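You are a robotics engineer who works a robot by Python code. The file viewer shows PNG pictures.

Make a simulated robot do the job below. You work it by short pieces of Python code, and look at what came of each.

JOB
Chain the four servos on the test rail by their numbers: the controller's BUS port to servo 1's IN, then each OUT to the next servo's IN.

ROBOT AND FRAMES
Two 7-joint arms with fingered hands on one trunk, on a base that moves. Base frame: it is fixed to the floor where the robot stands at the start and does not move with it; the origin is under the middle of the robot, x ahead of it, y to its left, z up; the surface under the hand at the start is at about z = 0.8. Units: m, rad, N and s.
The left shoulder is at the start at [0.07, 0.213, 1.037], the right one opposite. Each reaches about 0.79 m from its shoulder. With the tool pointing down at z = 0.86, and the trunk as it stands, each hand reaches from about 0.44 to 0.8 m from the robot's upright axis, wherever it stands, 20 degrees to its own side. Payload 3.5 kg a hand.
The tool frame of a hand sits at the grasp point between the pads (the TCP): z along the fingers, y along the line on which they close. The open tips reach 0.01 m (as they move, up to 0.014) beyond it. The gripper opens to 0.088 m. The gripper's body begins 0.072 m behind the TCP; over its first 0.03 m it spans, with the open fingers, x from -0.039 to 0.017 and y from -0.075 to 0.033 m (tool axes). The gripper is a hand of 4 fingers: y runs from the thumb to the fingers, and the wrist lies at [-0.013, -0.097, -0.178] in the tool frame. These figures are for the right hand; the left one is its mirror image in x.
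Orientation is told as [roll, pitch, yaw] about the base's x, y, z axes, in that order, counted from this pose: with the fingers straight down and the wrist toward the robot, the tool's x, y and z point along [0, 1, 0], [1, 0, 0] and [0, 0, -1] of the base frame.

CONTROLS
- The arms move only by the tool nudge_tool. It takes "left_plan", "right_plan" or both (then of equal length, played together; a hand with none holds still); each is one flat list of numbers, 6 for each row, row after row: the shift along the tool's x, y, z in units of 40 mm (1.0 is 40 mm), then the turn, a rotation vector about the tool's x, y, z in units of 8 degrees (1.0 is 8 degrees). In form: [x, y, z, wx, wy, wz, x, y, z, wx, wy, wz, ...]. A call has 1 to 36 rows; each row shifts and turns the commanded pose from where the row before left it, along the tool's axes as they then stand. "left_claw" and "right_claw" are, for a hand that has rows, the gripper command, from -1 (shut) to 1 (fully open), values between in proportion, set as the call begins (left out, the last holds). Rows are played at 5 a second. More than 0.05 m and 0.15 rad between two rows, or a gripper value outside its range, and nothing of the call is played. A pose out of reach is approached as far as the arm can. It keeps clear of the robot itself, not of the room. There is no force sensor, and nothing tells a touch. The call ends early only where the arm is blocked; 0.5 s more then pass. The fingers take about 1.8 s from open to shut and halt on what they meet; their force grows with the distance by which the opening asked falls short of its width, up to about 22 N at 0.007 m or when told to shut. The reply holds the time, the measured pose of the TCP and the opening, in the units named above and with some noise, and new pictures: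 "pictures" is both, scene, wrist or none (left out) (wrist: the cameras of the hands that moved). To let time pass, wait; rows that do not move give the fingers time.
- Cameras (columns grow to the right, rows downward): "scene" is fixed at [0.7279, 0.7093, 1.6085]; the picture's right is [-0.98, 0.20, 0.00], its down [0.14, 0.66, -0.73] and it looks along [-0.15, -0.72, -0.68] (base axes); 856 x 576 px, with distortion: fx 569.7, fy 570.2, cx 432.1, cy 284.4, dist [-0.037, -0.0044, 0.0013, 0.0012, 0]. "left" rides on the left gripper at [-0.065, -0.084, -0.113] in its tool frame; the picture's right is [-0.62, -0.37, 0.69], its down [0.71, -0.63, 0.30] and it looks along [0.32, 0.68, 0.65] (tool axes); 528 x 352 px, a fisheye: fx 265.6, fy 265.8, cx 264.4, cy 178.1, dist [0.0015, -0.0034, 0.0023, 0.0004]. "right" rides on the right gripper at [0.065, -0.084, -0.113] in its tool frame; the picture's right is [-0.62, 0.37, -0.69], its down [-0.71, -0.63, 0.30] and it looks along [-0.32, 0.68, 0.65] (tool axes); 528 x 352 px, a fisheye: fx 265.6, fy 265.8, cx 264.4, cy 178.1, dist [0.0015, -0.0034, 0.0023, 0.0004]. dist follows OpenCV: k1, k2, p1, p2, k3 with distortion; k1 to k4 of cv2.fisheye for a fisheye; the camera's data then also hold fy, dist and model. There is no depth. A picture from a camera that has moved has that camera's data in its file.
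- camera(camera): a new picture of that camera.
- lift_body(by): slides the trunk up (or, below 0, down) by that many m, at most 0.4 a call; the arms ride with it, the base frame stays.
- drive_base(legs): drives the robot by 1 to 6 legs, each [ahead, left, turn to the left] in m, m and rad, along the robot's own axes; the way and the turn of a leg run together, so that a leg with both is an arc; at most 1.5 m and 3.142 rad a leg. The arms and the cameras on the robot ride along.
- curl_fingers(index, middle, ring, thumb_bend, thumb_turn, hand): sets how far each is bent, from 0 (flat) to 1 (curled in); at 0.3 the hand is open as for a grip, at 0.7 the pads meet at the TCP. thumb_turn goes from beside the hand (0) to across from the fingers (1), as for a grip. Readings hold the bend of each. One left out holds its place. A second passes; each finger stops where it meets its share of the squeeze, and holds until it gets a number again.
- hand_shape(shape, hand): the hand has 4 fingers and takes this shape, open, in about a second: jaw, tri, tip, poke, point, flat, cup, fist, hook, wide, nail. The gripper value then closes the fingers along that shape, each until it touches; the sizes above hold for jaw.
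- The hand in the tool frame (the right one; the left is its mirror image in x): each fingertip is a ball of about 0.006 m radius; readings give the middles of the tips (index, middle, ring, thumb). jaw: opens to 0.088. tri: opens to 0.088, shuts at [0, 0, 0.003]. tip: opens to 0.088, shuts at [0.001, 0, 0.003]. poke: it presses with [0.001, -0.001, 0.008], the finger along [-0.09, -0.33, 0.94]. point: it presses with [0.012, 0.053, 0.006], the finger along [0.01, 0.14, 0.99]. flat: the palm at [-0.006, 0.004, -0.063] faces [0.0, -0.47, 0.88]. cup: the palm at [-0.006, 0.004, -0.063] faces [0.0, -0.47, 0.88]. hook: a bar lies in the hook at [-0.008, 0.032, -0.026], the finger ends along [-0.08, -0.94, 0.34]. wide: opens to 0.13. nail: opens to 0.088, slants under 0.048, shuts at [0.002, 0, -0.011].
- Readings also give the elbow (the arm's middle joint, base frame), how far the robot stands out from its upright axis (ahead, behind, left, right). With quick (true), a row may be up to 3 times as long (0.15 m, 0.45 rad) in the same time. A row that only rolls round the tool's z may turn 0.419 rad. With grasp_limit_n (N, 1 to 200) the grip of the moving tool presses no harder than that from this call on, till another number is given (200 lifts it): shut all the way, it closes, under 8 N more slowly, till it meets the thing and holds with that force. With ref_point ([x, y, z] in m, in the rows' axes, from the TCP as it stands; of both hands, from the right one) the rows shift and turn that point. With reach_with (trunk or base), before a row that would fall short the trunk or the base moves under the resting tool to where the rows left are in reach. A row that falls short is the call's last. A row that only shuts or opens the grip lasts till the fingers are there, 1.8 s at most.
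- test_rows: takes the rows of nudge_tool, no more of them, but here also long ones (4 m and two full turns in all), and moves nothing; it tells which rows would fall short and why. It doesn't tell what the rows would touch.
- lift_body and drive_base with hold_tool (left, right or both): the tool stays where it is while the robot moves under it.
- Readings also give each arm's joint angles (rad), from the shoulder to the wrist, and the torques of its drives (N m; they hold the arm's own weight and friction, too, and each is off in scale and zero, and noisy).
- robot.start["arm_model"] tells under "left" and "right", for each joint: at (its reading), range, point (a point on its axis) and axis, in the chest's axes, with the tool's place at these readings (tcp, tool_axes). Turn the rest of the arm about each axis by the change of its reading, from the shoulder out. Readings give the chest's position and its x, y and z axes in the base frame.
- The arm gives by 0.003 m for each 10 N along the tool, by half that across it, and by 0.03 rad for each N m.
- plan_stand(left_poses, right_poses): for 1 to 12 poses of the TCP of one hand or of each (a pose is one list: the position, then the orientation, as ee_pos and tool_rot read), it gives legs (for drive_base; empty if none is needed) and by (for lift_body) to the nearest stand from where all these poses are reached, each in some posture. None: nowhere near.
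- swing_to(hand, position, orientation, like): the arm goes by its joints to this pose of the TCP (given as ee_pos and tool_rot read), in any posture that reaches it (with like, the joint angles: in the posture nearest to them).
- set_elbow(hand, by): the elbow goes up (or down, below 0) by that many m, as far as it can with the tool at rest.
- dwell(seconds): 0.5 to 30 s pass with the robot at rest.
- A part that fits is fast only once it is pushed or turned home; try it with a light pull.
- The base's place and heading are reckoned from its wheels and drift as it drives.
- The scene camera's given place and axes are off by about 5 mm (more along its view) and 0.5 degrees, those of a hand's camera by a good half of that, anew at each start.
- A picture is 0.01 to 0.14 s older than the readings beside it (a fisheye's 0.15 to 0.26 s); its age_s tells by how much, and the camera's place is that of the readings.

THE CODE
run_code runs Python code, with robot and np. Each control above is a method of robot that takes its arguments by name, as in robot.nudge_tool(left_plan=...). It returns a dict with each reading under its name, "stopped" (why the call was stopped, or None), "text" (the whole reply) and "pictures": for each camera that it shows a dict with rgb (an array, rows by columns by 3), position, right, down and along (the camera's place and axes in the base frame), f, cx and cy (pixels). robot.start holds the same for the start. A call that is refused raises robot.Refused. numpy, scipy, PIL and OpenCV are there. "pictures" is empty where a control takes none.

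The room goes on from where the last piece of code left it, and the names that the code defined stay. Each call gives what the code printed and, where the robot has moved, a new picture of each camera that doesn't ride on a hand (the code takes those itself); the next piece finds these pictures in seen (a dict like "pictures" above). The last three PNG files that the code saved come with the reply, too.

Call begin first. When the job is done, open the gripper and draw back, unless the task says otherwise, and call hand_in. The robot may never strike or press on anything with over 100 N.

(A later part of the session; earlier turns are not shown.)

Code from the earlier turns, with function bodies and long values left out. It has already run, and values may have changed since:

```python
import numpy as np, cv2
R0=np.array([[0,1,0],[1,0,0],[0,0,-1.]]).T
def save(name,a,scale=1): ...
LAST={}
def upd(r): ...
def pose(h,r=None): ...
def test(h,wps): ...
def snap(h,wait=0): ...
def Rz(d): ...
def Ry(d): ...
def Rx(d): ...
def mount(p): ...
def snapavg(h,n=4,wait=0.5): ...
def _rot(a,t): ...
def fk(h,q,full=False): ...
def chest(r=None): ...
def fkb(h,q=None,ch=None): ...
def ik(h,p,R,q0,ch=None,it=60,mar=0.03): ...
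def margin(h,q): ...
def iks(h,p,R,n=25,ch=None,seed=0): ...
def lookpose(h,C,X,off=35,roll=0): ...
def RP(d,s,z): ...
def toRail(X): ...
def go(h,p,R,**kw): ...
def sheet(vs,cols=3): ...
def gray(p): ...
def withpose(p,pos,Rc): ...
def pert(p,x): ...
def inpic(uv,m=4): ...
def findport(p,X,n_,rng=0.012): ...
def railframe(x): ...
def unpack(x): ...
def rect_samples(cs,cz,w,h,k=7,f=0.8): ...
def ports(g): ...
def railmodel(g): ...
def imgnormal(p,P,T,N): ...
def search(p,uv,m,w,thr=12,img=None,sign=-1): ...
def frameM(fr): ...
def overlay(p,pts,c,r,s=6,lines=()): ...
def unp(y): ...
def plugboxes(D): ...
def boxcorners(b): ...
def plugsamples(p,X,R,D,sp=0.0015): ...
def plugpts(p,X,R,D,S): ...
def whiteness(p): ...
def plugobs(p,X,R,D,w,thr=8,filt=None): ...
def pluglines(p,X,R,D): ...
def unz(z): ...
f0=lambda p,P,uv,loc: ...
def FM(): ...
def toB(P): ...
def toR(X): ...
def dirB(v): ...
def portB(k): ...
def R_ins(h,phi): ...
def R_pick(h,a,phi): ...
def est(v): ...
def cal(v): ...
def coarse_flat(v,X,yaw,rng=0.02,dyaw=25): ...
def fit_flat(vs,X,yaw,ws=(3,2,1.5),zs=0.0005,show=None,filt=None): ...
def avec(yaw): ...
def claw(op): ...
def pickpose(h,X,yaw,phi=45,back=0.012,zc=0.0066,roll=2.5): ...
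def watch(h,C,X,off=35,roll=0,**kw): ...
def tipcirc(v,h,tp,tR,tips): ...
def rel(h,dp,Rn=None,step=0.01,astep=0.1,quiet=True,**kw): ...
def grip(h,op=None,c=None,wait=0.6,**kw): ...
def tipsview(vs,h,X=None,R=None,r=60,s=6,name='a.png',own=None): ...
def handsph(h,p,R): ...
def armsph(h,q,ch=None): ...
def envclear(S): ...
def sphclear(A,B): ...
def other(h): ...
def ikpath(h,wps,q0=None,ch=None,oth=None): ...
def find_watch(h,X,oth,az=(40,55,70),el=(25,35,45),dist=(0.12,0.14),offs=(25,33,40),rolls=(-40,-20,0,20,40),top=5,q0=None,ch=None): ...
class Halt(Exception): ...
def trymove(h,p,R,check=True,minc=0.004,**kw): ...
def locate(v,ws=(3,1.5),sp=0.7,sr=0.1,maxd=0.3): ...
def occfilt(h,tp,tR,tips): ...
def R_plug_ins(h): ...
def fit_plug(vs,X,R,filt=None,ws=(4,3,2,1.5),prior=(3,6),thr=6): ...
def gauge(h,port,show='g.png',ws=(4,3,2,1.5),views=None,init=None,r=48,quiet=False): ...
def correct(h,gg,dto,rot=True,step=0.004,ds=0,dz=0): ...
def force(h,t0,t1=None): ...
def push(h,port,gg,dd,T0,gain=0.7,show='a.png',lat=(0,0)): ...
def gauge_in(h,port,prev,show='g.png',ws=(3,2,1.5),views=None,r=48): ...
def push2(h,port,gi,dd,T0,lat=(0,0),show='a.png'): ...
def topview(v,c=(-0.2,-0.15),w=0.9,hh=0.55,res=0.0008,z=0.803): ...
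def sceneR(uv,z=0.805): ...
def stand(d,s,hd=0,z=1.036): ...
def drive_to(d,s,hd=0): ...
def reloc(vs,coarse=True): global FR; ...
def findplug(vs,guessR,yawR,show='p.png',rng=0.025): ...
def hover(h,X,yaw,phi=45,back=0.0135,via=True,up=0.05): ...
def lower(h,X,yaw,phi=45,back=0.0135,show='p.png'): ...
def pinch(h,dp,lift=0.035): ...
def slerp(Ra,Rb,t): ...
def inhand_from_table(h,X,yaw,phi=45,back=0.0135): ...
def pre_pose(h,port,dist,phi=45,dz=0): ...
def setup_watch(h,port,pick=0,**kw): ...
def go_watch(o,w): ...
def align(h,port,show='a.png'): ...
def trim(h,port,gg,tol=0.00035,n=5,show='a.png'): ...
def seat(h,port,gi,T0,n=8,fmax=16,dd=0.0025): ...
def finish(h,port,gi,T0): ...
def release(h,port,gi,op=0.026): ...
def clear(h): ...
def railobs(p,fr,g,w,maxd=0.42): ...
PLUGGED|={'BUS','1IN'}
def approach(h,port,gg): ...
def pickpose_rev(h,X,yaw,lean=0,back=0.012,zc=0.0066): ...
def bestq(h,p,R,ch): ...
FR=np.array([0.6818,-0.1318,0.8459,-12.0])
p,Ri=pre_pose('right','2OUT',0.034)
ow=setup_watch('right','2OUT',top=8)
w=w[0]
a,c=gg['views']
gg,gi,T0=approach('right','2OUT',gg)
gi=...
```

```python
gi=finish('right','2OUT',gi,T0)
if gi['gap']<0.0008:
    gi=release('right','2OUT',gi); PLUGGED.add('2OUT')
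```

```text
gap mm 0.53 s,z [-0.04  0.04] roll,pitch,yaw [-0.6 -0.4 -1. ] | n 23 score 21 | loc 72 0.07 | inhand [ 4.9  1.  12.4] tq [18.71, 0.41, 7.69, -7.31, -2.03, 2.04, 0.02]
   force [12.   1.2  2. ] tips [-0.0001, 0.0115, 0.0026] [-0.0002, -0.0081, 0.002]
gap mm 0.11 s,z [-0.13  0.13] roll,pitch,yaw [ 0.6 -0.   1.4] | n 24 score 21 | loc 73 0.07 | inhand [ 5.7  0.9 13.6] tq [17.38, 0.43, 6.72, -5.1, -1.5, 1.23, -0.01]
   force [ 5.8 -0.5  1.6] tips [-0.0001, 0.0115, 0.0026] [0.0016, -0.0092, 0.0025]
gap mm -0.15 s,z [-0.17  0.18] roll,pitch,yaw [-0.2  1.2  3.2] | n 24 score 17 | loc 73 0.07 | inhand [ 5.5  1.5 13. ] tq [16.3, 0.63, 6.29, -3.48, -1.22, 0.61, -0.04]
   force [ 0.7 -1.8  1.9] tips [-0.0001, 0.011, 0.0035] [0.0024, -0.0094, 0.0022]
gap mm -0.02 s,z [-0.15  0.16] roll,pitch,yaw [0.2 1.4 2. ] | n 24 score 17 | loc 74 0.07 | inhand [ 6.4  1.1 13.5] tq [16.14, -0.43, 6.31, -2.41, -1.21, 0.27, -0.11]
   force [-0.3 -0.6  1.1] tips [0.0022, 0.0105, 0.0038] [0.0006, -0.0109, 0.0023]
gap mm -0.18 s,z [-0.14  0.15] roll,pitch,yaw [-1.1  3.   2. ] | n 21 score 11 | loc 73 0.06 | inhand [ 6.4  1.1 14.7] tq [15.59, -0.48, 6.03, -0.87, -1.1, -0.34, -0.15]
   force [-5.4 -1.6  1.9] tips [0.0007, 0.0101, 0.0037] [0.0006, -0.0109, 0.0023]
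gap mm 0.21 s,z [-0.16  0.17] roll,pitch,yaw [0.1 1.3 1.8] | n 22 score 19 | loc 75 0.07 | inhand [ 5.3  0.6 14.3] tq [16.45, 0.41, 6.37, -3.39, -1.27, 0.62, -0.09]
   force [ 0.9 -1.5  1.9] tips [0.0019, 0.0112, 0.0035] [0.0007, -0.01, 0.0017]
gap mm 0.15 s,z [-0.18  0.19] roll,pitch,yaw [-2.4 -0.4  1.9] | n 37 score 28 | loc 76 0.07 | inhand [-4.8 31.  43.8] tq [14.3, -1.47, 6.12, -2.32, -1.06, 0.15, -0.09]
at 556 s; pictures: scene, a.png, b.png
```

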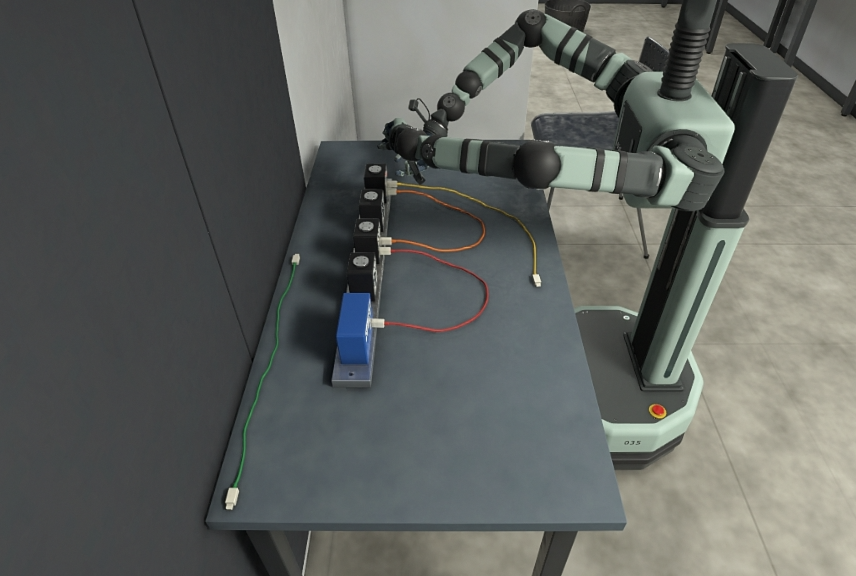

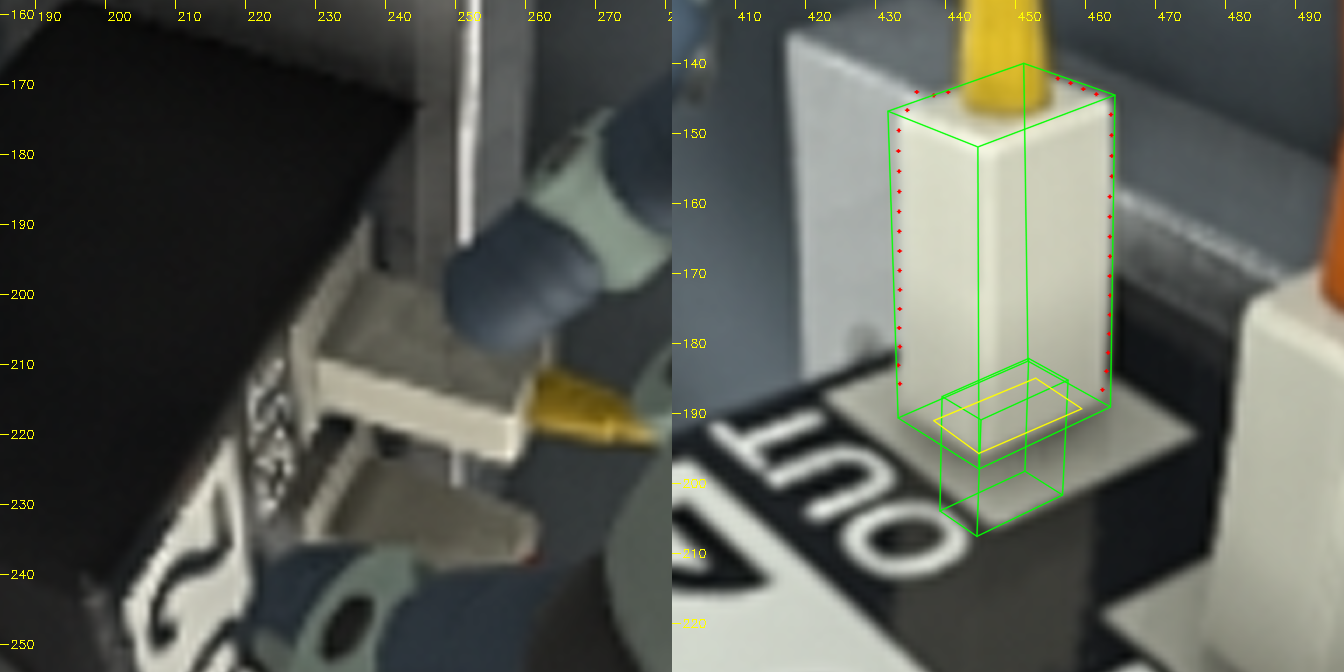

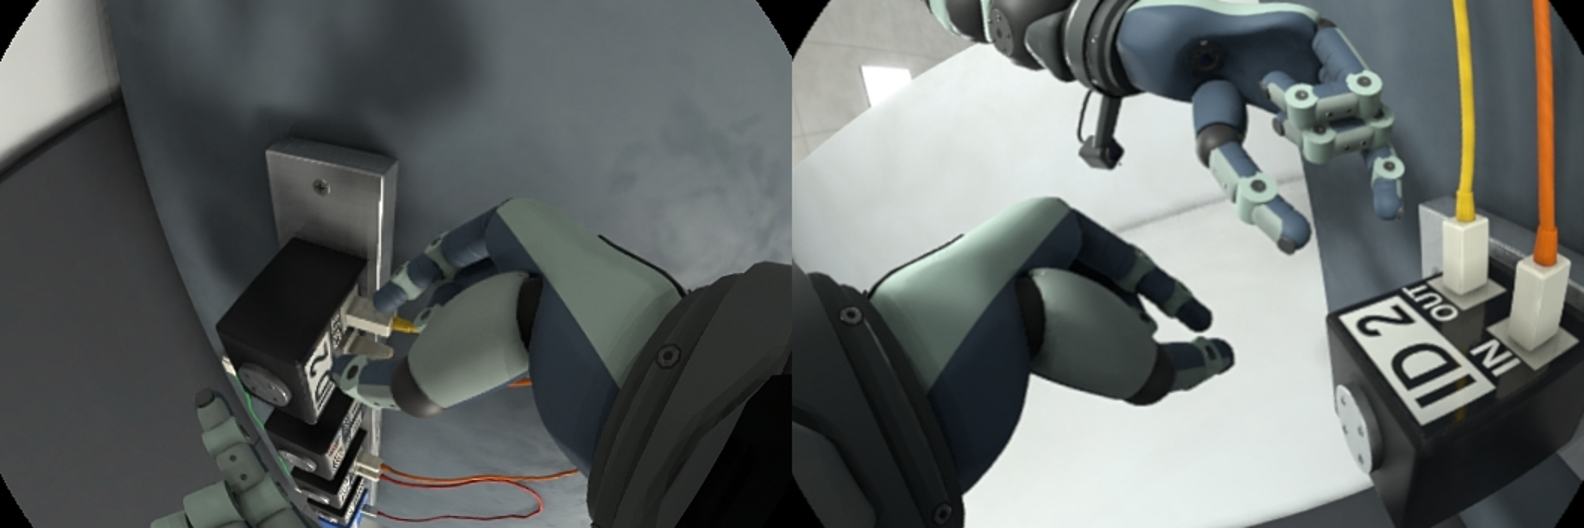

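```python
clear('right')
trymove('left',toB([-0.2,-0.05,1.04]),Rz(-40)@R0)
trymove('right',toB([-0.2,-0.42,1.04]),Rz(10)@R0)
c=snapavg('left'); save('a.png',c['rgb'],2)
g_=sceneR((536.5,281)); print(g_)
Xy,yy=findplug([c],g_[:2]+[0,0.004],95,show='b.png',rng=0.03)
for st in [(-0.76,-0.05),(-0.78,-0.1),(-0.74,0.0),(-0.74,-0.15)]:
    ch=stand(*st); print(st,bestq('right',*pickpose('right',Xy,yy),ch),bestq('right',portB('3IN')-dirB([.014,0,0]),R_ins('right',45),ch))
```

```text
left at [ 0.4778 -0.1333  1.0342] err mm [ 3.4  2.9 -5.8] deg [-0.3 -0.4 -0.3] open 0.0075 t 561.8
right at [ 0.3978 -0.4967  1.0392] err mm [-0.3  1.5 -0.8] deg [-0.3  0.1 -0.1] open 0.0275 t 567.1
[-0.333  -0.0621  0.805 ]
match 0.87
plug [ 0.3413 -0.1132  0.8047] rail [-0.335  -0.055   0.8047] yaw 81.8 rel 93.7 n 61 res px 0.24
(-0.76, -0.05) (0.22, [2.2, 0.2, 0.2, 2.3, -0.7, 0.7, -0.2]) (0.44, [1.6, 0.0, 1.2, 0.7, 0.3, -0.3, 1.8])
(-0.78, -0.1) (0.33, [1.7, 0.6, 1.0, 2.2, 0.2, 0.7, -0.3]) None
(-0.74, 0.0) (0.12, [2.2, 0.6, 0.2, 2.4, -0.6, 0.5, -0.5]) (0.69, [1.5, 0.3, 1.6, 1.0, 0.6, -0.1, 1.5])
(-0.74, -0.15) (0.28, [1.7, 0.4, 1.1, 2.2, 0.4, 0.9, -0.1]) (0.12, [1.6, -0.3, 0.9, 0.4, 0.3, -0.3, 2.1])
at 568 s; pictures: scene, a.png, b.png
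```

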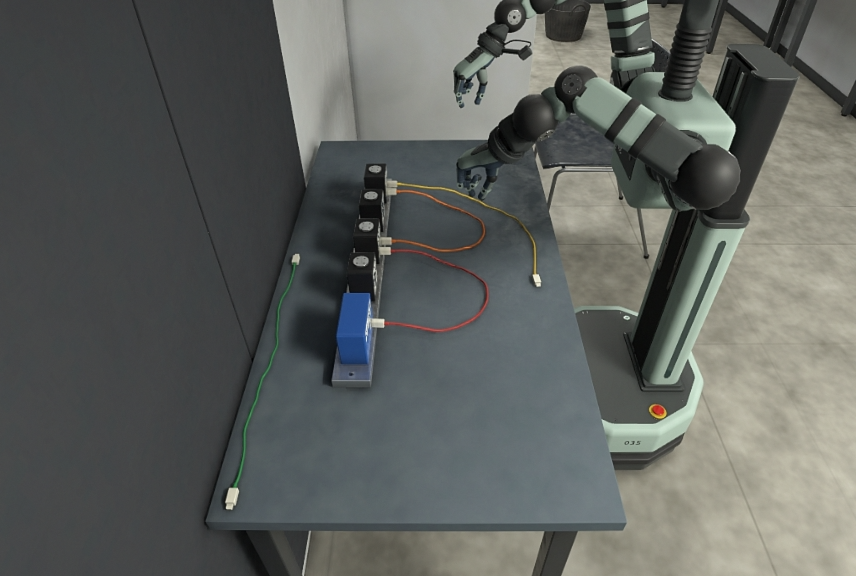

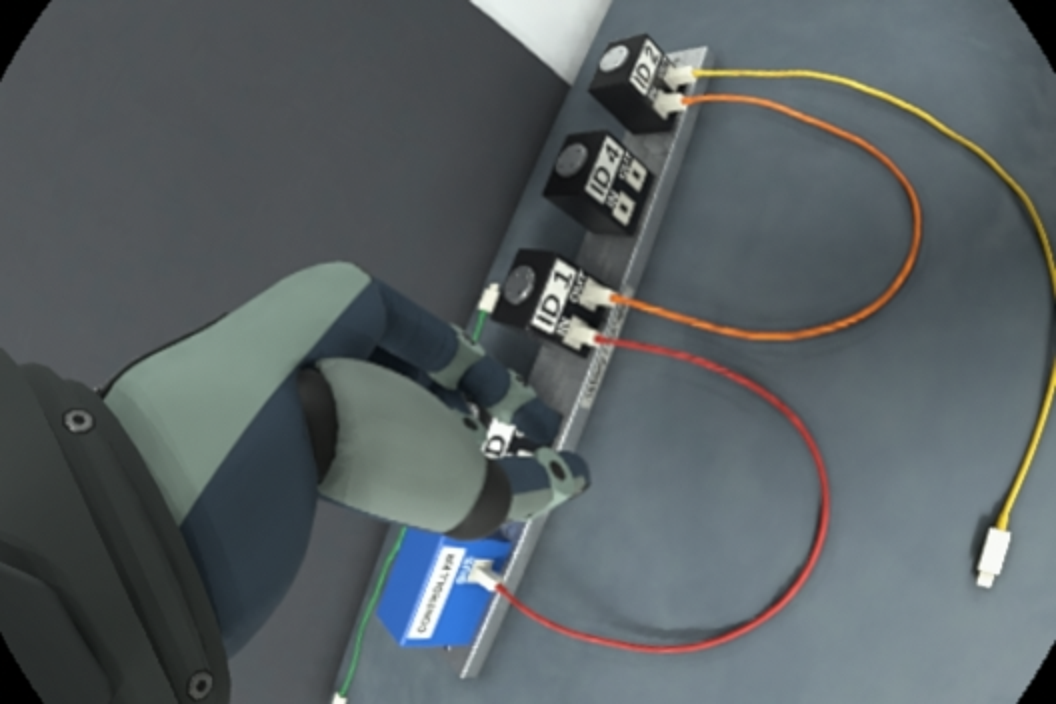

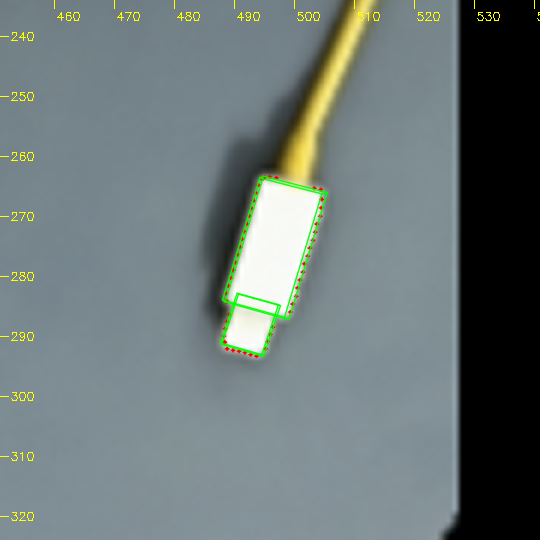

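```python
drive_to(-0.785,-0.13)
trymove('left',toB([-0.3,0.25,1.08]),Rz(-40)@R0)
p3,R3=pickpose('right',Xy,yy,roll=1)
trymove('right',p3+dirB([0.05,0,0.14]),R3,right_claw=claw(0.024))
a1=snapavg('right',3);c=snapavg('left',3)
reloc([a1,c])
trymove('right',p3+dirB([0.035,0,0.05]),R3)
a=snapavg('right',3)
Xy,yy=findplug([a,a1],toR(Xy),93.7,show='b.png')
hover('right',Xy,yy,via=False,up=0.035,back=0.012)
dp,X2,y2=lower('right',Xy,yy,show='a.png',back=0.012)
```

```text
stopped None robot [-0.7877 -0.1183  0.    ] -0.36739792098452817
left at [0.4394 0.1773 1.083 ] err mm [ 1.  -0.7  3. ] deg [ 0.1 -0.2  0. ] open 0.0075 t 571.6
right at [ 0.3916 -0.1377  0.946 ] err mm [ 2.8  0.2 -2.8] deg [ 0.1 -0.1  0.1] open 0.0213 t 574.3
coarse 3 0.29
rail [  0.6805  -0.1274   0.8459 -11.8921] change [0.12 1.1  0.   0.  ] [305, 0] res 0.13 [[0.0, -0.3, -0.3], [0.0, 0.0, 0.0]]
right at [ 0.3722 -0.1363  0.8602] err mm [-1.9 -1.5  1.4] deg [ 0.1 -0.2  0. ] open 0.0213 t 576.4
match 0.86
plug [ 0.3418 -0.1104  0.8037] rail [-0.3349 -0.0532  0.8037] yaw 81.3 rel 93.2 n 111 res px 0.49
right at [ 0.3403 -0.1258  0.8437] err mm [ 0.  -1.  -0.1] deg [-0.5  0.2  0.2] open 0.0213 t 577.6
plug [ 0.3414 -0.1119  0.8047] rail [-0.335  -0.0548  0.8047] yaw 81.8 rel 93.7 n 40 res px 0.18
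to go [ -0.7  -1.1 -14.4]
at 580 s; pictures: scene, b.png, a.png
```

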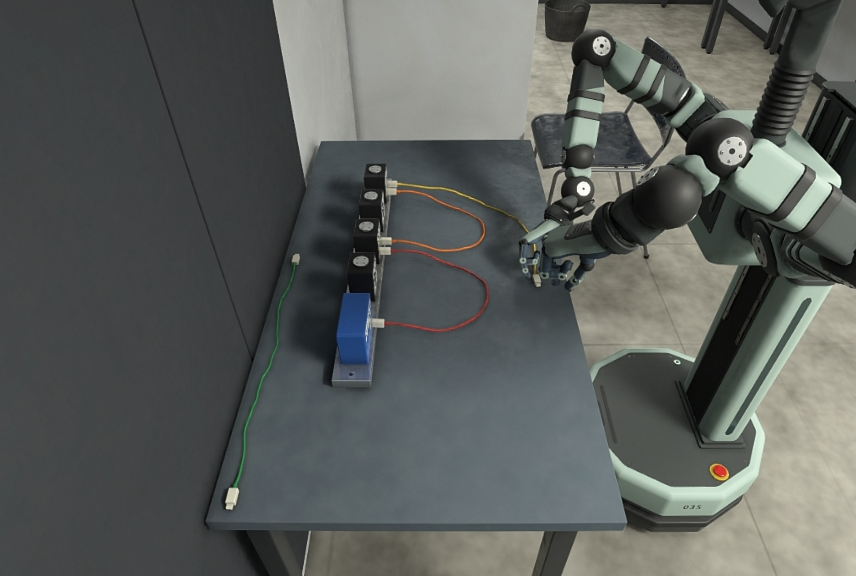

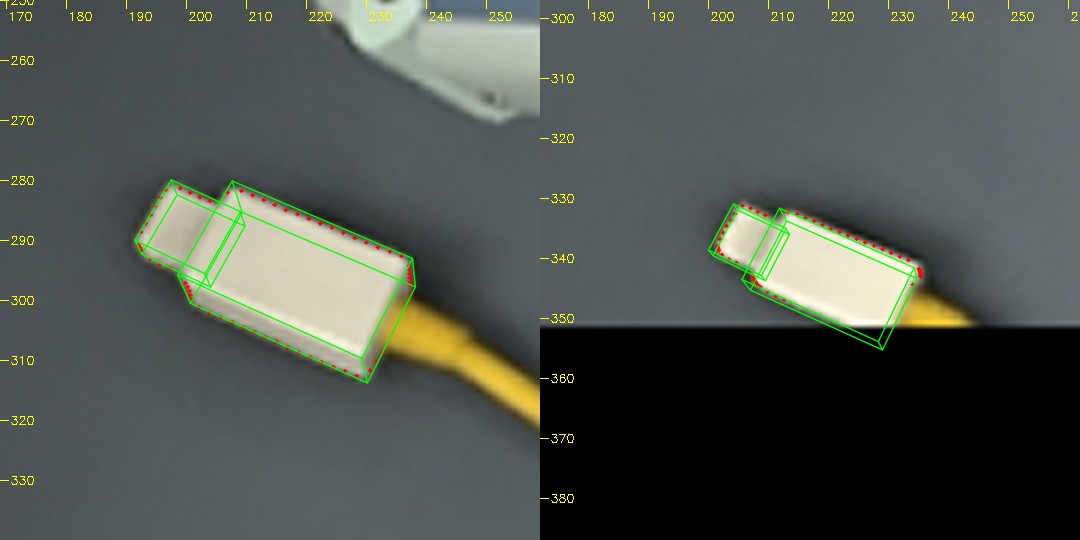

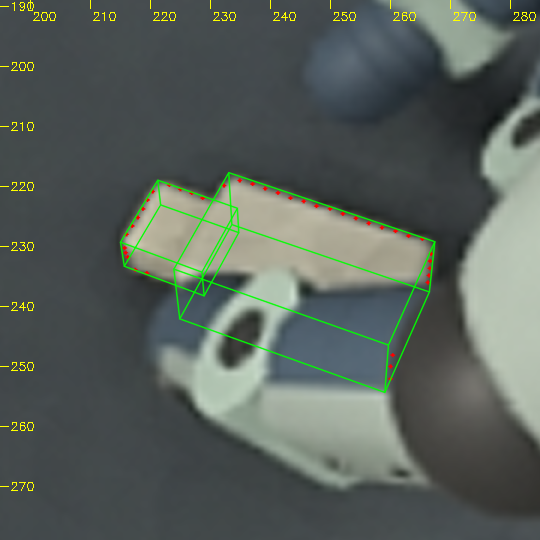

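```python
a=pinch('right',dp+[0,0,0.0008],lift=0.03)
inhand_from_table('right',X2,y2,back=0.0125)
Rp=pose('right')[1]
trymove('right',toB([-0.31,-0.06,0.97]),Rp,step=0.012)
trymove('right',toB([-0.22,-0.03,1.04]),Rp,step=0.012)
a=snapavg('right',3);save('a.png',a['rgb'],2)
```

```text
down [-0.3342 -0.0703  0.8103] force [ 0.4 -0.  -5.8]
open 0.008 [0.001, 0.0102, 0.0031] [0.0024, -0.01, 0.0015]
open 0.0065 [0.0003, 0.01, 0.0042] [0.0011, -0.0112, 0.003]
right at [ 0.3646 -0.123   0.972 ] err mm [-0.2 -0.8  2. ] deg [-0.  -0.1  0.2] open 0.0065 t 590.0
right at [ 0.4612 -0.1114  1.0387] err mm [ 2.1 -0.  -1.3] deg [-0.   0.1 -0.4] open 0.0071 t 592.9
at 594 s; pictures: scene, q.png, a.png
```

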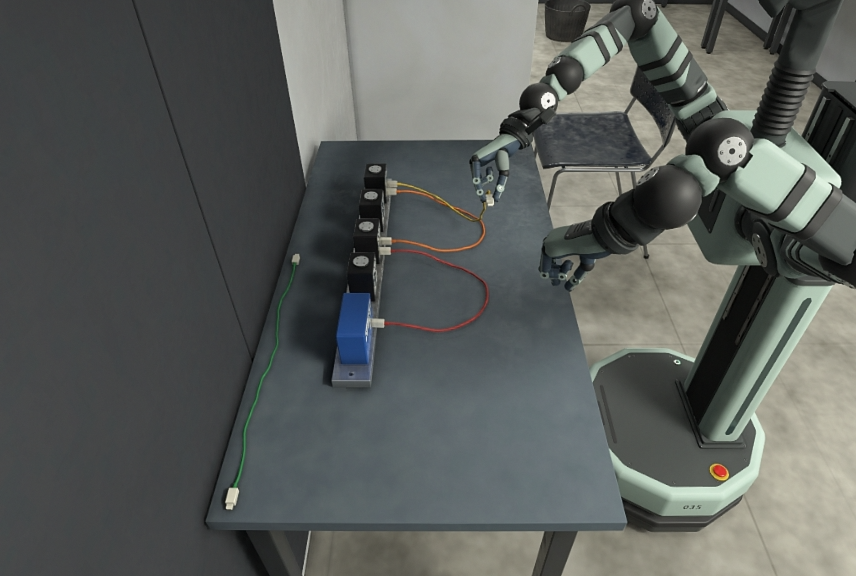

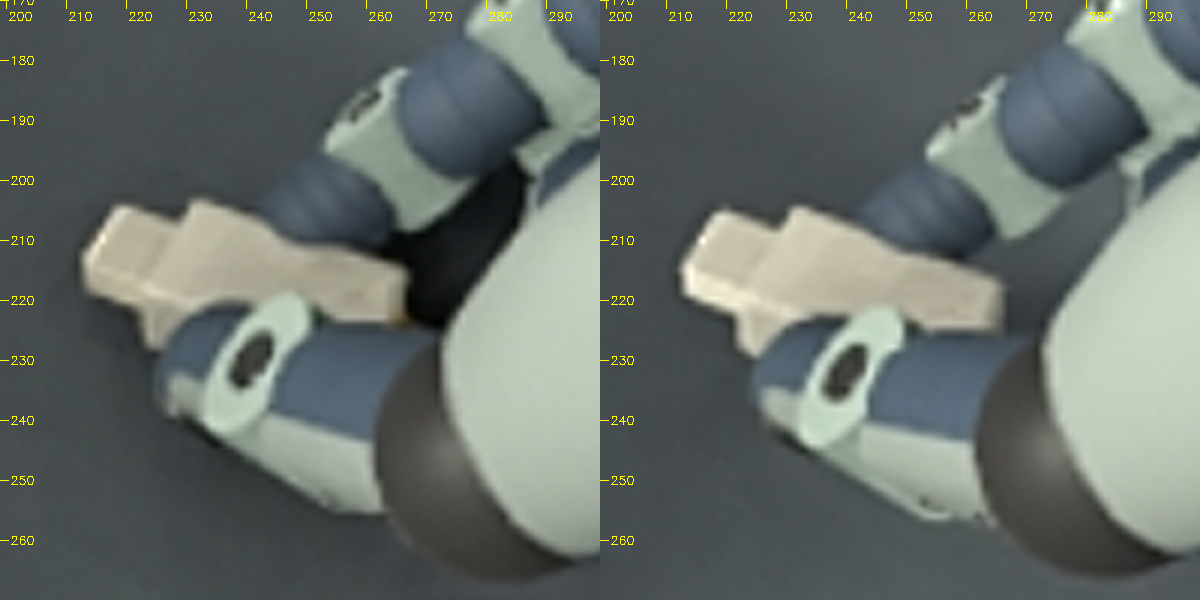

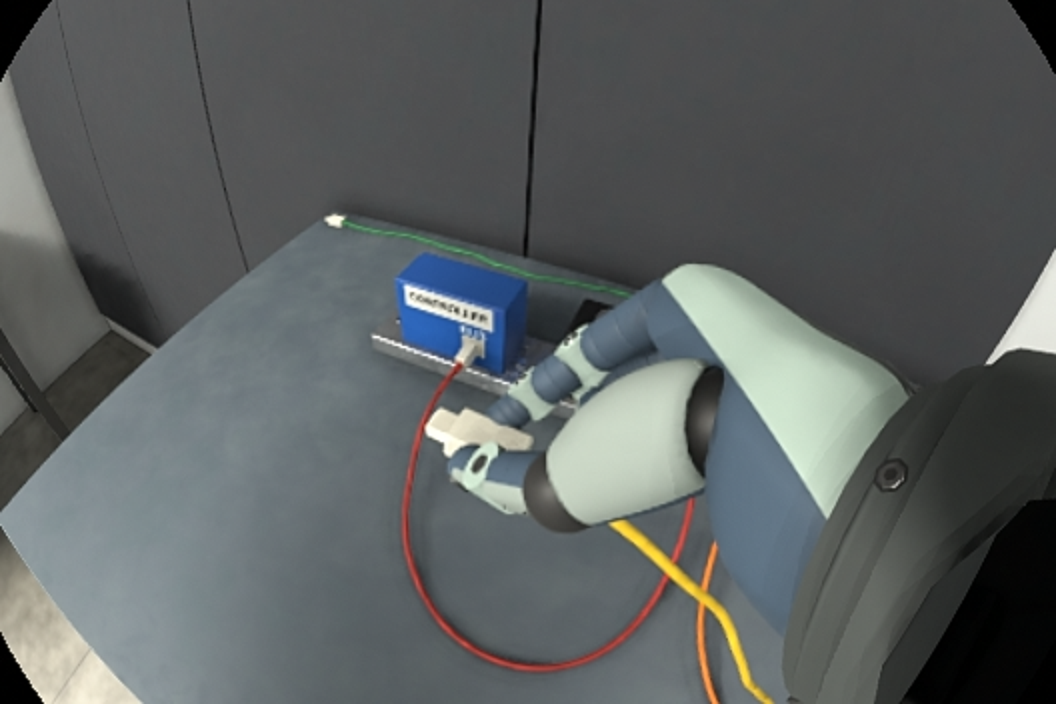

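```python
import glob, os
fs=sorted(glob.glob('lib*.py'),key=lambda f:os.path.getmtime(f)); print([(f,os.path.getsize(f)) for f in fs])
print({k:v for k,v in LAST.items() if k not in('pictures','text')})
```

```text
[('lib.py', 3326), ('lib2.py', 1928), ('lib3.py', 509), ('lib4.py', 2870), ('lib5.py', 1482), ('lib6.py', 3147), ('lib7.py', 2478), ('lib8.py', 2918), ('lib9.py', 925), ('lib10.py', 749), ('lib11.py', 3437), ('lib13.py', 324), ('lib12.py', 3320), ('lib14.py', 434), ('lib15.py', 415), ('lib16.py', 1709), ('lib18.py', 1736), ('lib19.py', 607), ('lib20.py', 598), ('lib21.py', 290), ('lib22.py', 676), ('lib23.py', 447), ('lib24.py', 606), ('lib25.py', 610), ('lib17.py', 2021)]
{'stopped': None, 'clock': 593.6, 'left_ee_pos': [0.4394, 0.1774, 1.0832], 'left_tool_rot': [0.004, -0.002, -0.698], 'left_opening': 0.0075, 'left_shape': 'tip', 'left_bend': [0.66, 0.93, 0.95, 0.67, 1.0], 'left_fingertips': [[-0.0015, 0.0087, 0.0033], [0.007, -0.0034, -0.0397], [0.0211, -0.0063, -0.0469], [-0.0004, -0.01, 0.0011]], 'left_joint angles': [2.766, 0.96, 0.857, 1.389, 1.318, -0.623, -1.578], 'left_joint torques': [6.0, -12.67, 5.45, -1.66, -1.07, -0.1, 0.16], 'left_elbow': [0.1377, 0.3158, 1.2017], 'right_ee_pos': [0.4612, -0.1114, 1.0388], 'right_tool_rot': [0.788, -0.008, -0.179], 'right_opening': 0.0071, 'right_shape': 'tip', 'right_bend': [0.65, 1.0, 1.0, 0.67, 1.0], 'right_fingertips': [[0.0003, 0.01, 0.0042], [-0.0073, -0.0014, -0.0485], [-0.0206, -0.0031, -0.0547], [0.0022, -0.0116, 0.003]], 'right_joint angles': [2.468, 0.155, 0.784, 1.6, 0.164, -0.131, 0.44], 'right_joint torques': [13.01, 2.8, 4.08, -5.1, -0.68, 0.44, -0.06], 'right_elbow': [0.0989, -0.3706, 1.251], 'trunk travel left (down, up)': [-0.597, 0.243], 'robot x, y, heading': [-0.1148, -0.0819, -0.214], 'stands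 out': [0.605, 0.265, 0.516, 0.306], 'chest position': [-0.1101, -0.0817, 1.0331], 'chest axes': [[0.9765, -0.2156, -0.0029], [0.2156, 0.9765, -0.0014], [0.0032, 0.0007, 1.0]], 'arm_model': {'left': {'at': [2.74575, -0.23579, 0.56741, 1.09083, 0.65432, -0.92607, -0.05707], 'range': [[-1.15192, 2.96706], [-0.40143, 2.56563], [-2.56563, 2.56563], [0.03491, 2.51327], [-1.46608, 1.46608], [-2.00713, 2.00713], [-3.00197, 3.00197]], 'point': [[0.0674, 0.1465, 0.0002], [0.0674, 0.214, 0.0001], [0.1004, 0.1934, 0.0796], [0.1986, 0.1303, 0.2525], [0.3801, 0.0047, 0.2871], [0.4524, 0.0079, 0.2875], [0.4857, 0.0079, 0.2437]], 'axis': [[0.0, -1.0, 0.0011], [-0.9236, 0.0004, 0.3833], [-0.3727, 0.2326, -0.8983], [0.572, 0.8199, -0.025], [-0.0068, 0.0352, 0.9994], [0.0453, -0.9983, 0.0355], [-0.6057, 0.0008, 0.7957]], 'slides': [False, False, False, False, False, False, False], 'tcp': [0.5501, -0.0048, 0.1101], 'tool_axes': [[0.0, 1.0, -0.0009], [1.0, 0.0, 0.0049], [0.0049, -0.0009, -1.0]]}, 'right': {'at': [2.96427, -0.14032, -1.01072, 1.58912, -1.12434, -0.72955, 0.16755], 'range': [[-1.15192, 2.96706], [-0.40143, 2.56563], [-2.56563, 2.56563], [0.03491, 2.51327], [-1.46608, 1.46608], [-2.00713, 2.00713], [-3.00197, 3.00197]], 'point': [[0.0674, -0.1443, 0.0005], [0.0674, -0.2117, 0.0006], [0.0827, -0.1993, 0.0869], [0.134, -0.1944, 0.289], [0.259, -0.3772, 0.3188], [0.3295, -0.3692, 0.3046], [0.3628, -0.3693, 0.2608]], 'axis': [[0.0, -1.0, 0.0011], [0.9847, -0.0002, -0.174], [0.1723, 0.1409, 0.9749], [0.8214, 0.5258, -0.2212], [-0.1822, -0.1255, -0.9752], [0.1328, -0.9859, 0.1021], [0.6049, -0.0009, -0.7963]], 'slides': [False, False, False, False, False, False, False], 'tcp': [0.4271, -0.3568, 0.1271], 'tool_axes': [[0.0, 1.0, -0.0012], [1.0, 0.0, 0.0038], [0.0038, -0.0012, -1.0]]}},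 "left joints allow a turn about the tool's z of": [1.396, -2.269], 'taken': '', "right joints allow a turn about the tool's z of": [1.047, -1.92]}
at 594 s; pictures: none, as the robot has not moved
```

```python
x,y,t=LAST['robot x, y, heading']; v=Rz(-np.degrees(t))@(toB([-0.665,0.02,0])-[x,y,0]); print(v)
r=upd(robot.drive_base(legs=[[float(v[0]),float(v[1]),0]],hold_tool='right')); x,y,t=r['robot x, y, heading']
print(r['stopped'],toR([x,y,0]),np.degrees(t)-FR[3],'R',toR(r['right_ee_pos']),'L',toR(r['left_ee_pos']),r['right_joint angles'],r['right_opening'])
a=snapavg('right',3); c=snapavg('left',3,0); save('a.png',np.hstack([a['rgb'],c['rgb']]),1.5)
```

```text
[0.1217 0.1402 0.    ]
None [-0.6599  0.0135  0.    ] -0.5410533771739274 R [-0.2165 -0.0356  1.0384] L [-0.171   0.3816  1.083 ] [2.859, 0.681, 0.611, 2.25, 0.23, -0.065, 0.297] 0.0074
at 599 s; pictures: scene, a.png
```

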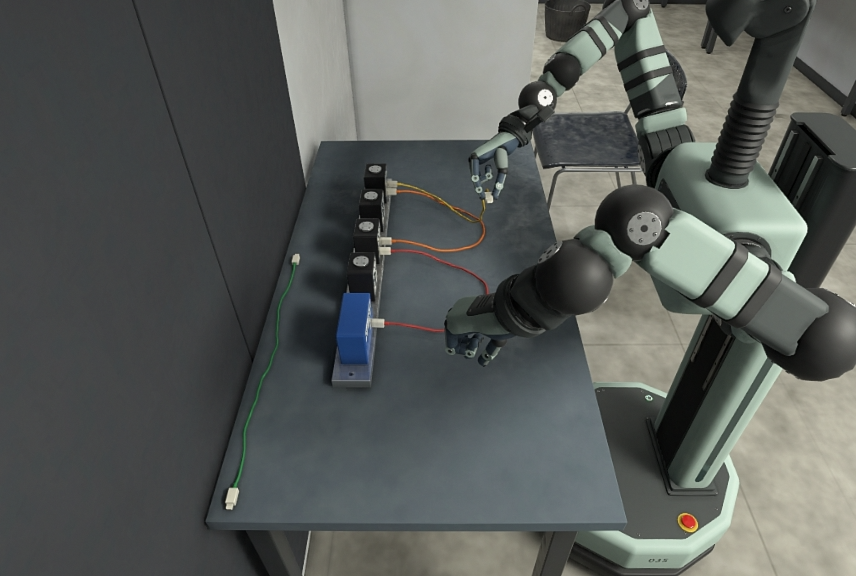

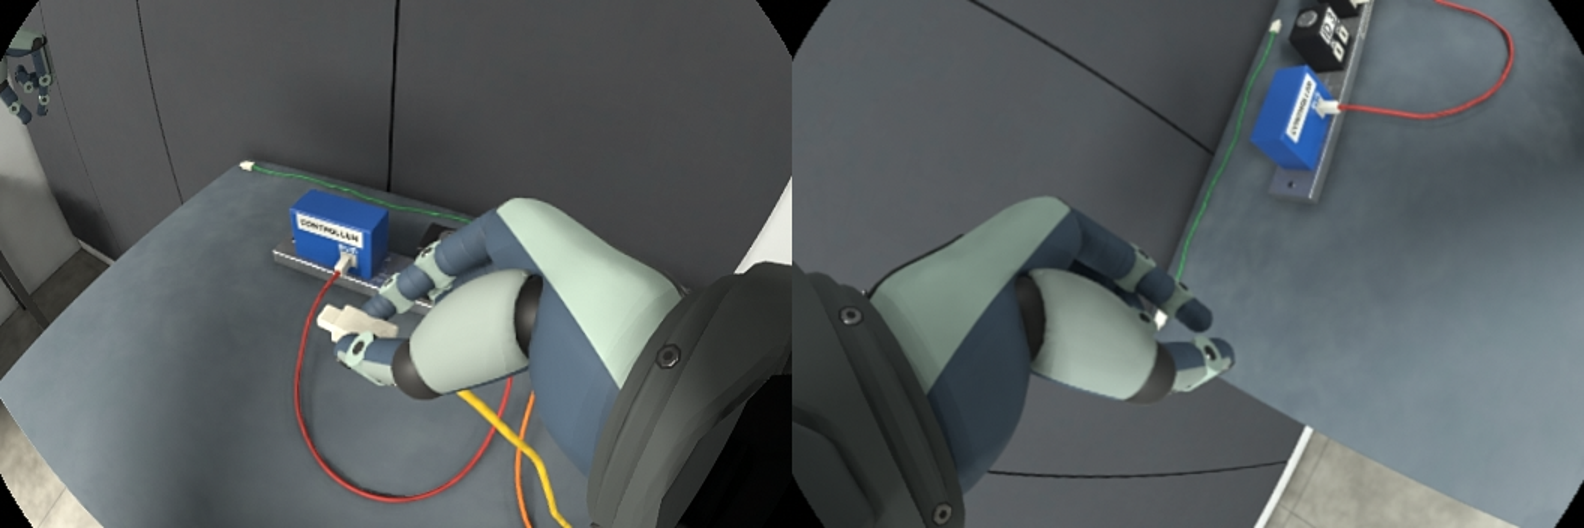

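```python
h='right'; port='3IN'
p0,Rp=pose(h); pp,Ri=pre_pose(h,port,0.034); print(toR(pp))
wps=[(toB([-0.16,-0.03,1.01]),slerp(Rp,Ri,0.5)),(toB([-0.10,-0.01,0.95]),Ri),(pp+dirB([-0.01,0,0.03]),Ri),(pp,Ri),(pre_pose(h,port,0)[0],Ri)]
print(test(h,wps)); print(ikpath(h,wps))
```

```text
[-0.049  -0.0043  0.845 ]
every row is in reach
right fingertips at the last pose, as now bent (base frame): [[0.668, -0.128, 0.835], [0.619, -0.149, 0.846], [0.606, -0.141, 0.848], [0.668, -0.129, 0.856]]
(array([1.9097, 0.387 , 0.7717, 1.554 , 0.0556, 0.0676, 2.0384]), np.float64(2.187517235110204e-05), np.float64(0.14565052761897723), np.float64(-0.0010136472117313524), np.float64(0.37856426820354383))
at 599 s; pictures: scene
```

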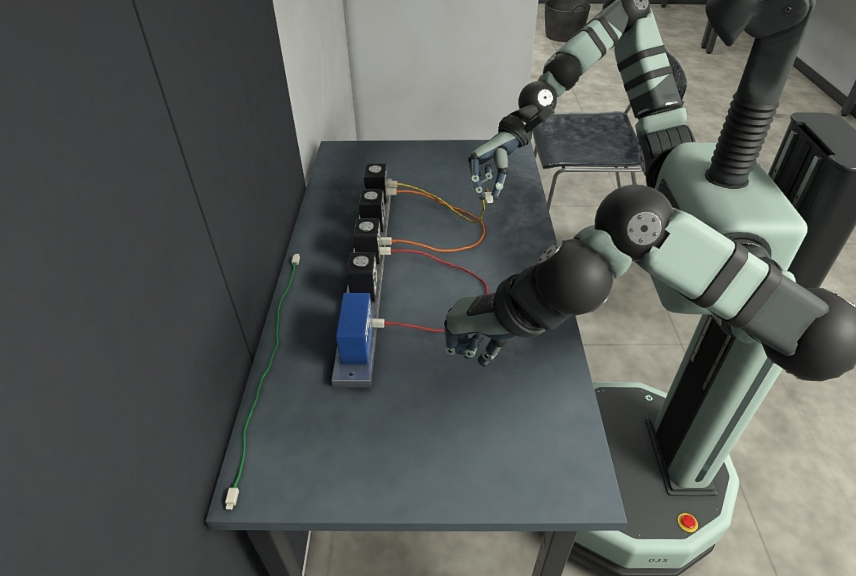

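```python
for p,R in wps[:2]: trymove(h,p,R,step=0.012,astep=0.08)
a=snapavg('right',3); c=snapavg('left',3,0); save('a.png',np.hstack([a['rgb'],c['rgb']]),1.5)
reloc([a,c])
ow=setup_watch(h,port,top=8)
```

```text
right at [ 0.5169 -0.1239  1.0091] err mm [-0.9 -0.2 -0.9] deg [-0.  -0.1 -0.1] open 0.0074 t 602.2
right at [ 0.5811 -0.1156  0.9504] err mm [0.5 0.9 0.4] deg [-0.1  0.   0.2] open 0.0074 t 605.5
coarse 2 0.15
rail [  0.682   -0.1253   0.8459 -11.955 ] change [ 1.42  2.01  0.   -0.06] [169, 25] res 0.14 [[-0.2, 0.2, -0.8], [-0.0, 0.4, 0.1]]
(70, 25, 0.14, 40, 0) [ 0.022 -0.011  0.938] [ 1.57  0.3   1.19  0.76 -0.45 -0.83 -2.01] 0.02 0.056
(55, 25, 0.14, 40, 0) [ 0.024 -0.002  0.938] [ 1.7   0.44  1.06  1.17 -0.39 -0.33 -2.06] 0.02 0.052
(70, 35, 0.14, 40, 20) [-0.004 -0.039  0.936] [ 1.72  0.25  1.09  0.86 -0.25 -0.89 -2.34] 0.019 0.025
(40, 25, 0.14, 40, 0) [0.023 0.007 0.938] [ 1.78  0.48  1.    1.43 -0.33  0.1  -2.07] 0.02 0.043
(55, 35, 0.14, 40, 20) [ 0.006 -0.036  0.936] [ 1.81  0.34  1.04  1.15 -0.17 -0.47 -2.3 ] 0.019 0.025
(40, 35, 0.14, 40, 20) [ 0.015 -0.03   0.936] [ 1.88  0.35  1.01  1.33 -0.08 -0.09 -2.22] 0.019 0.028
at 606 s; pictures: scene, a.png
```

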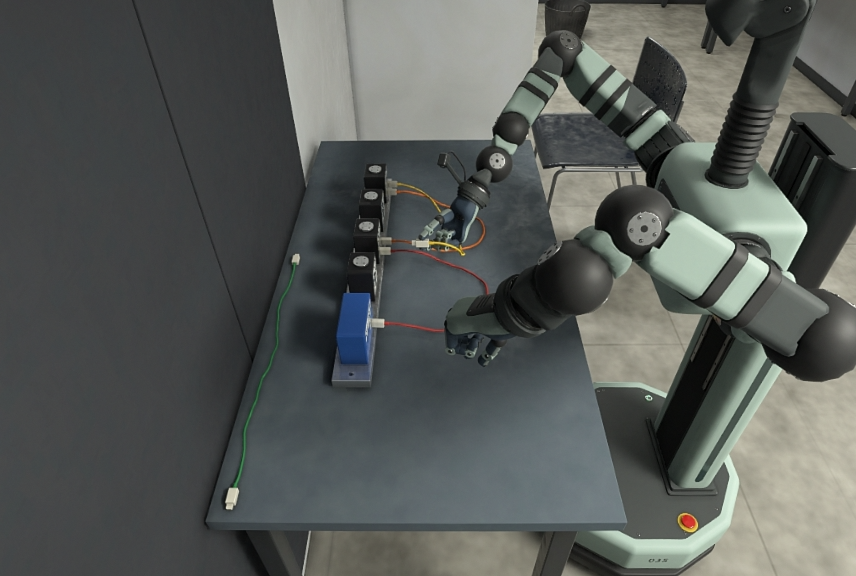

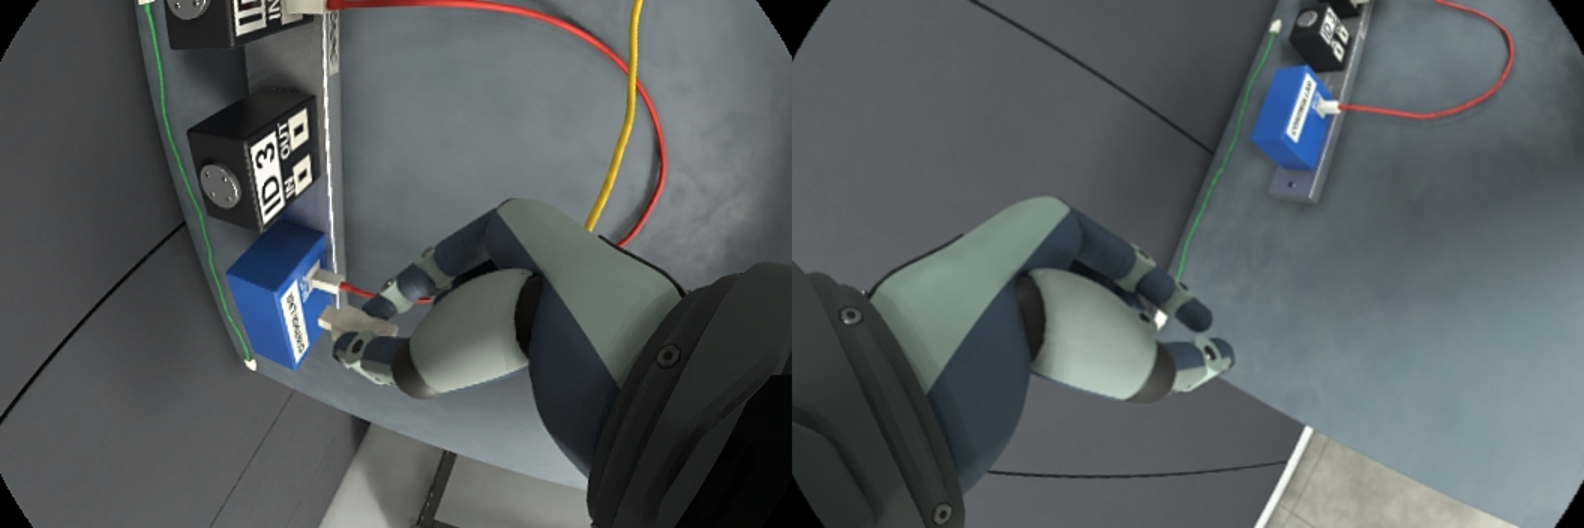

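```python
pp,Ri=pre_pose(h,port,0.034)
trymove(h,pp+dirB([-0.012,0,0.035]),Ri,step=0.012); trymove(h,pp,Ri,step=0.01)
w=[o for o in ow if o[1][:2]==(55,25)][0]
Rl=pose('left')[1]
trymove('left',toB([-0.13,0.2,1.04]),slerp(Rl,w[3],0.7),left_claw=-0.85)
go_watch('left',w)
a=snapavg('right',3); c=snapavg('left',3,0); save('a.png',np.hstack([a['rgb'],c['rgb']]),1.5)
reloc([a,c],coarse=False)
gg=gauge(h,port,show='p.png',ws=(7,5,4,3,2,1.5),views=(a,c))
```

```text
right at [ 0.6212 -0.1175  0.8805] err mm [-0.2 -0.6  0.5] deg [ 0.2  0.  -0.1] open 0.0074 t 607.9
right at [ 0.632  -0.1218  0.845 ] err mm [-1.2 -2.4 -0. ] deg [ 0.3  0.1 -0. ] open 0.0074 t 609.2
left at [0.5958 0.096  1.0381] err mm [-0.4 -1.2 -1.9] deg [0.2 0.2 0.1] open 0.0075 t 611.7
left at [ 0.6929 -0.0897  0.9921] err mm [-0.3 -0.7  4. ] deg [-0.1 -0.3 -0. ] open 0.0075 t 614.3
left at [ 0.7048 -0.13    0.9374] err mm [ 0.3  2.3 -0.7] deg [ 0.1  0.1 -0.1] open 0.0075 t 615.5
rail [  0.6815  -0.1264   0.8459 -11.9189] change [-0.43 -1.07  0.    0.04] [191, 260] res 0.14 [[-0.1, -0.4, -0.2], [0.2, 0.1, -0.5]]
tip d,s,z mm [-24.43  -3.79  -1.22] front [-32.1   -3.11  -0.95] roll,pitch,yaw [ 1.8  1.9 -5.1] | n [19, 49] res 0.28 | loc 179 0.11 179 0.15 | inhand [ 9.1  0.4 14.1] tq [14.51, -0.28, 6.09, -1.72, -1.04, 0.23, -0.09]
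at 616 s; pictures: scene, a.png, p.png
```

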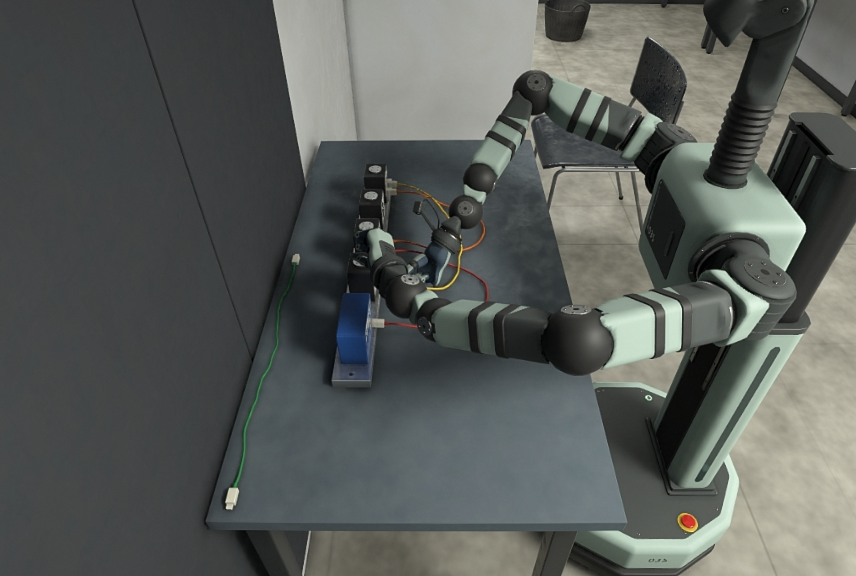

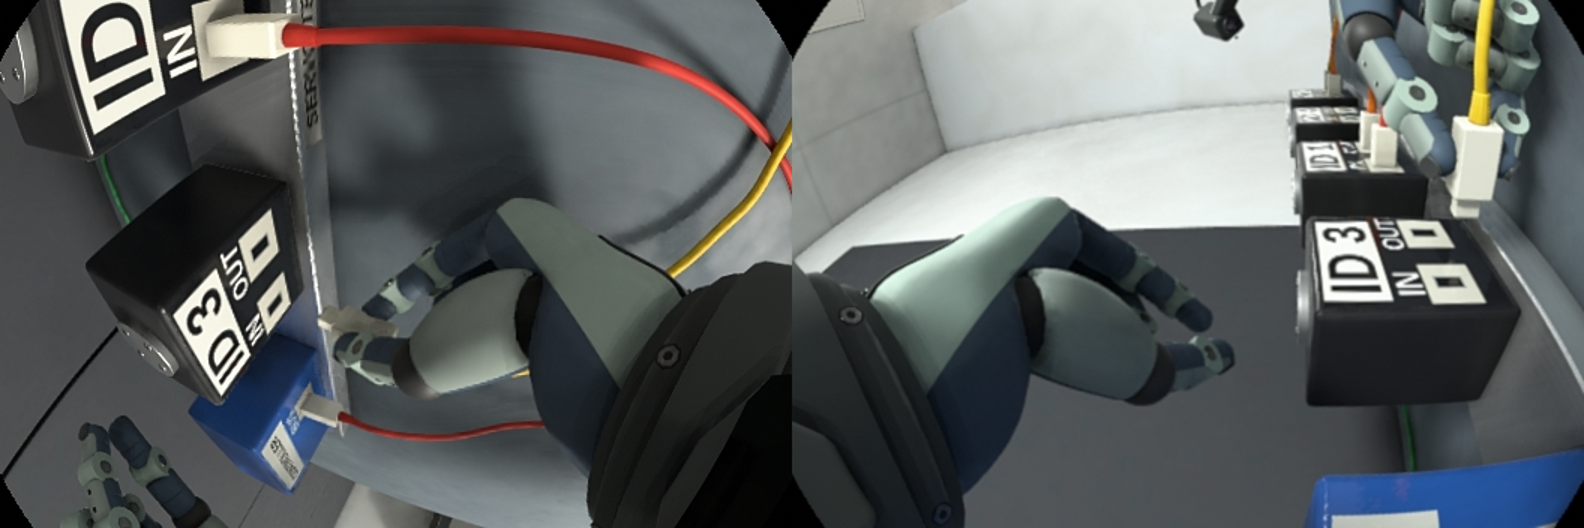

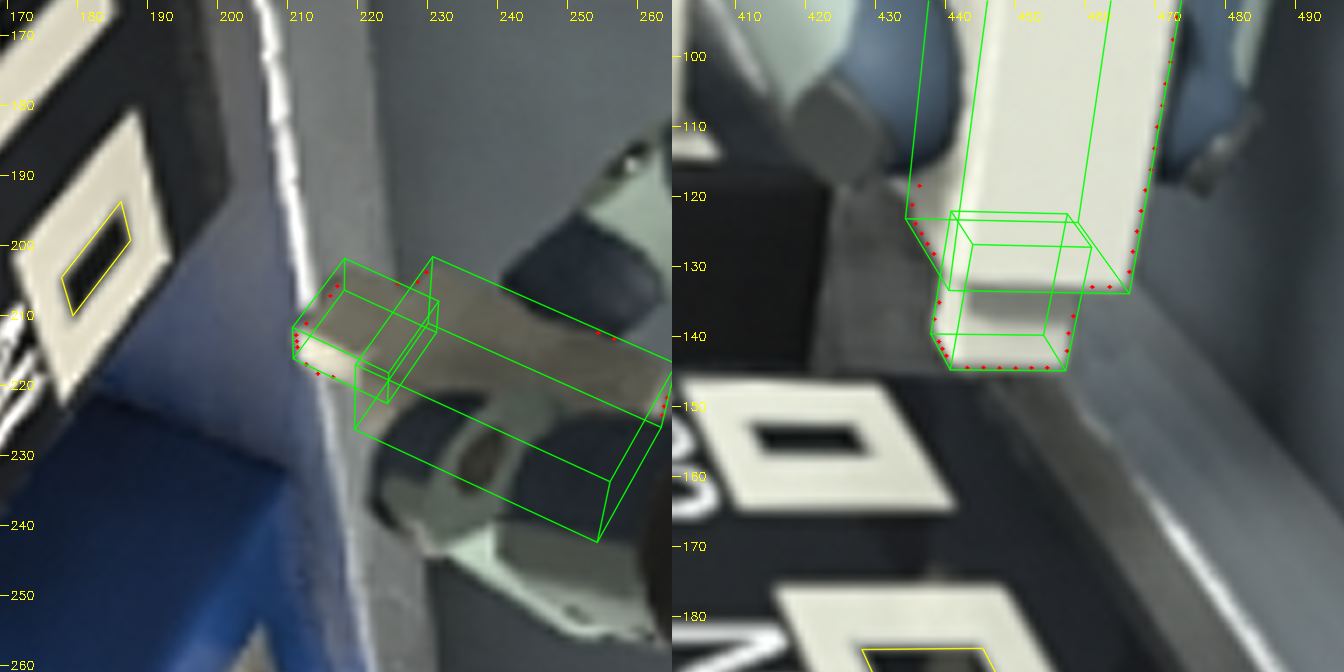

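```python
gg=gauge(h,port,show=None,ws=(3,2,1.5))
gg,gi,T0=approach(h,port,gg)
print(gi is None)
```

```text
tip d,s,z mm [-24.45  -3.92  -1.35] front [-32.11  -3.18  -1.05] roll,pitch,yaw [ 3.   2.1 -5.6] | n [19, 49] res 0.25 | loc 179 0.10 179 0.16 | inhand [ 8.9  0.6 13.8] tq [14.58, -0.35, 6.1, -1.8, -1.06, 0.19, -0.1]
tip d,s,z mm [-13.33   3.48   0.97] front [-21.03   3.4    0.94] roll,pitch,yaw [ 2.8 -0.2  0.6] | n [22, 49] res 0.28 | loc 169 0.13 168 0.17 | inhand [ 9.2  0.4 14. ] tq [14.96, -0.31, 6.04, -2.1, -1.06, 0.19, -0.1]
tip d,s,z mm [-6.64  0.34  1.88] front [-14.32   0.57   1.45] roll,pitch,yaw [-3.5 -3.1 -1.8] | n [24, 44] res 0.22 | loc 162 0.15 153 0.20 | inhand [ 8.  -0.2 13.9] tq [14.74, 0.14, 5.94, -2.27, -1.02, 0.21, -0.09]
tip d,s,z mm [-1.81  0.29 -0.7 ] front [-9.51  0.11 -0.88] roll,pitch,yaw [-3.9 -1.3  1.2] | n [23, 47] res 0.22 | loc 153 0.14 148 0.19 | inhand [ 8.8  0.  14.1] tq [15.41, 0.1, 5.85, -2.37, -1.0, 0.21, -0.09]
tip d,s,z mm [-1.62  0.24 -0.11] front [-9.32  0.06 -0.29] roll,pitch,yaw [-2.9 -1.4  1.2] | n [23, 47] res 0.19 | loc 153 0.11 145 0.16 | inhand [ 8.8 -0.  14.1] tq [15.25, -0.18, 5.86, -2.35, -1.0, 0.21, -0.09]
True
at 624 s; pictures: scene, p.png, a.png
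```

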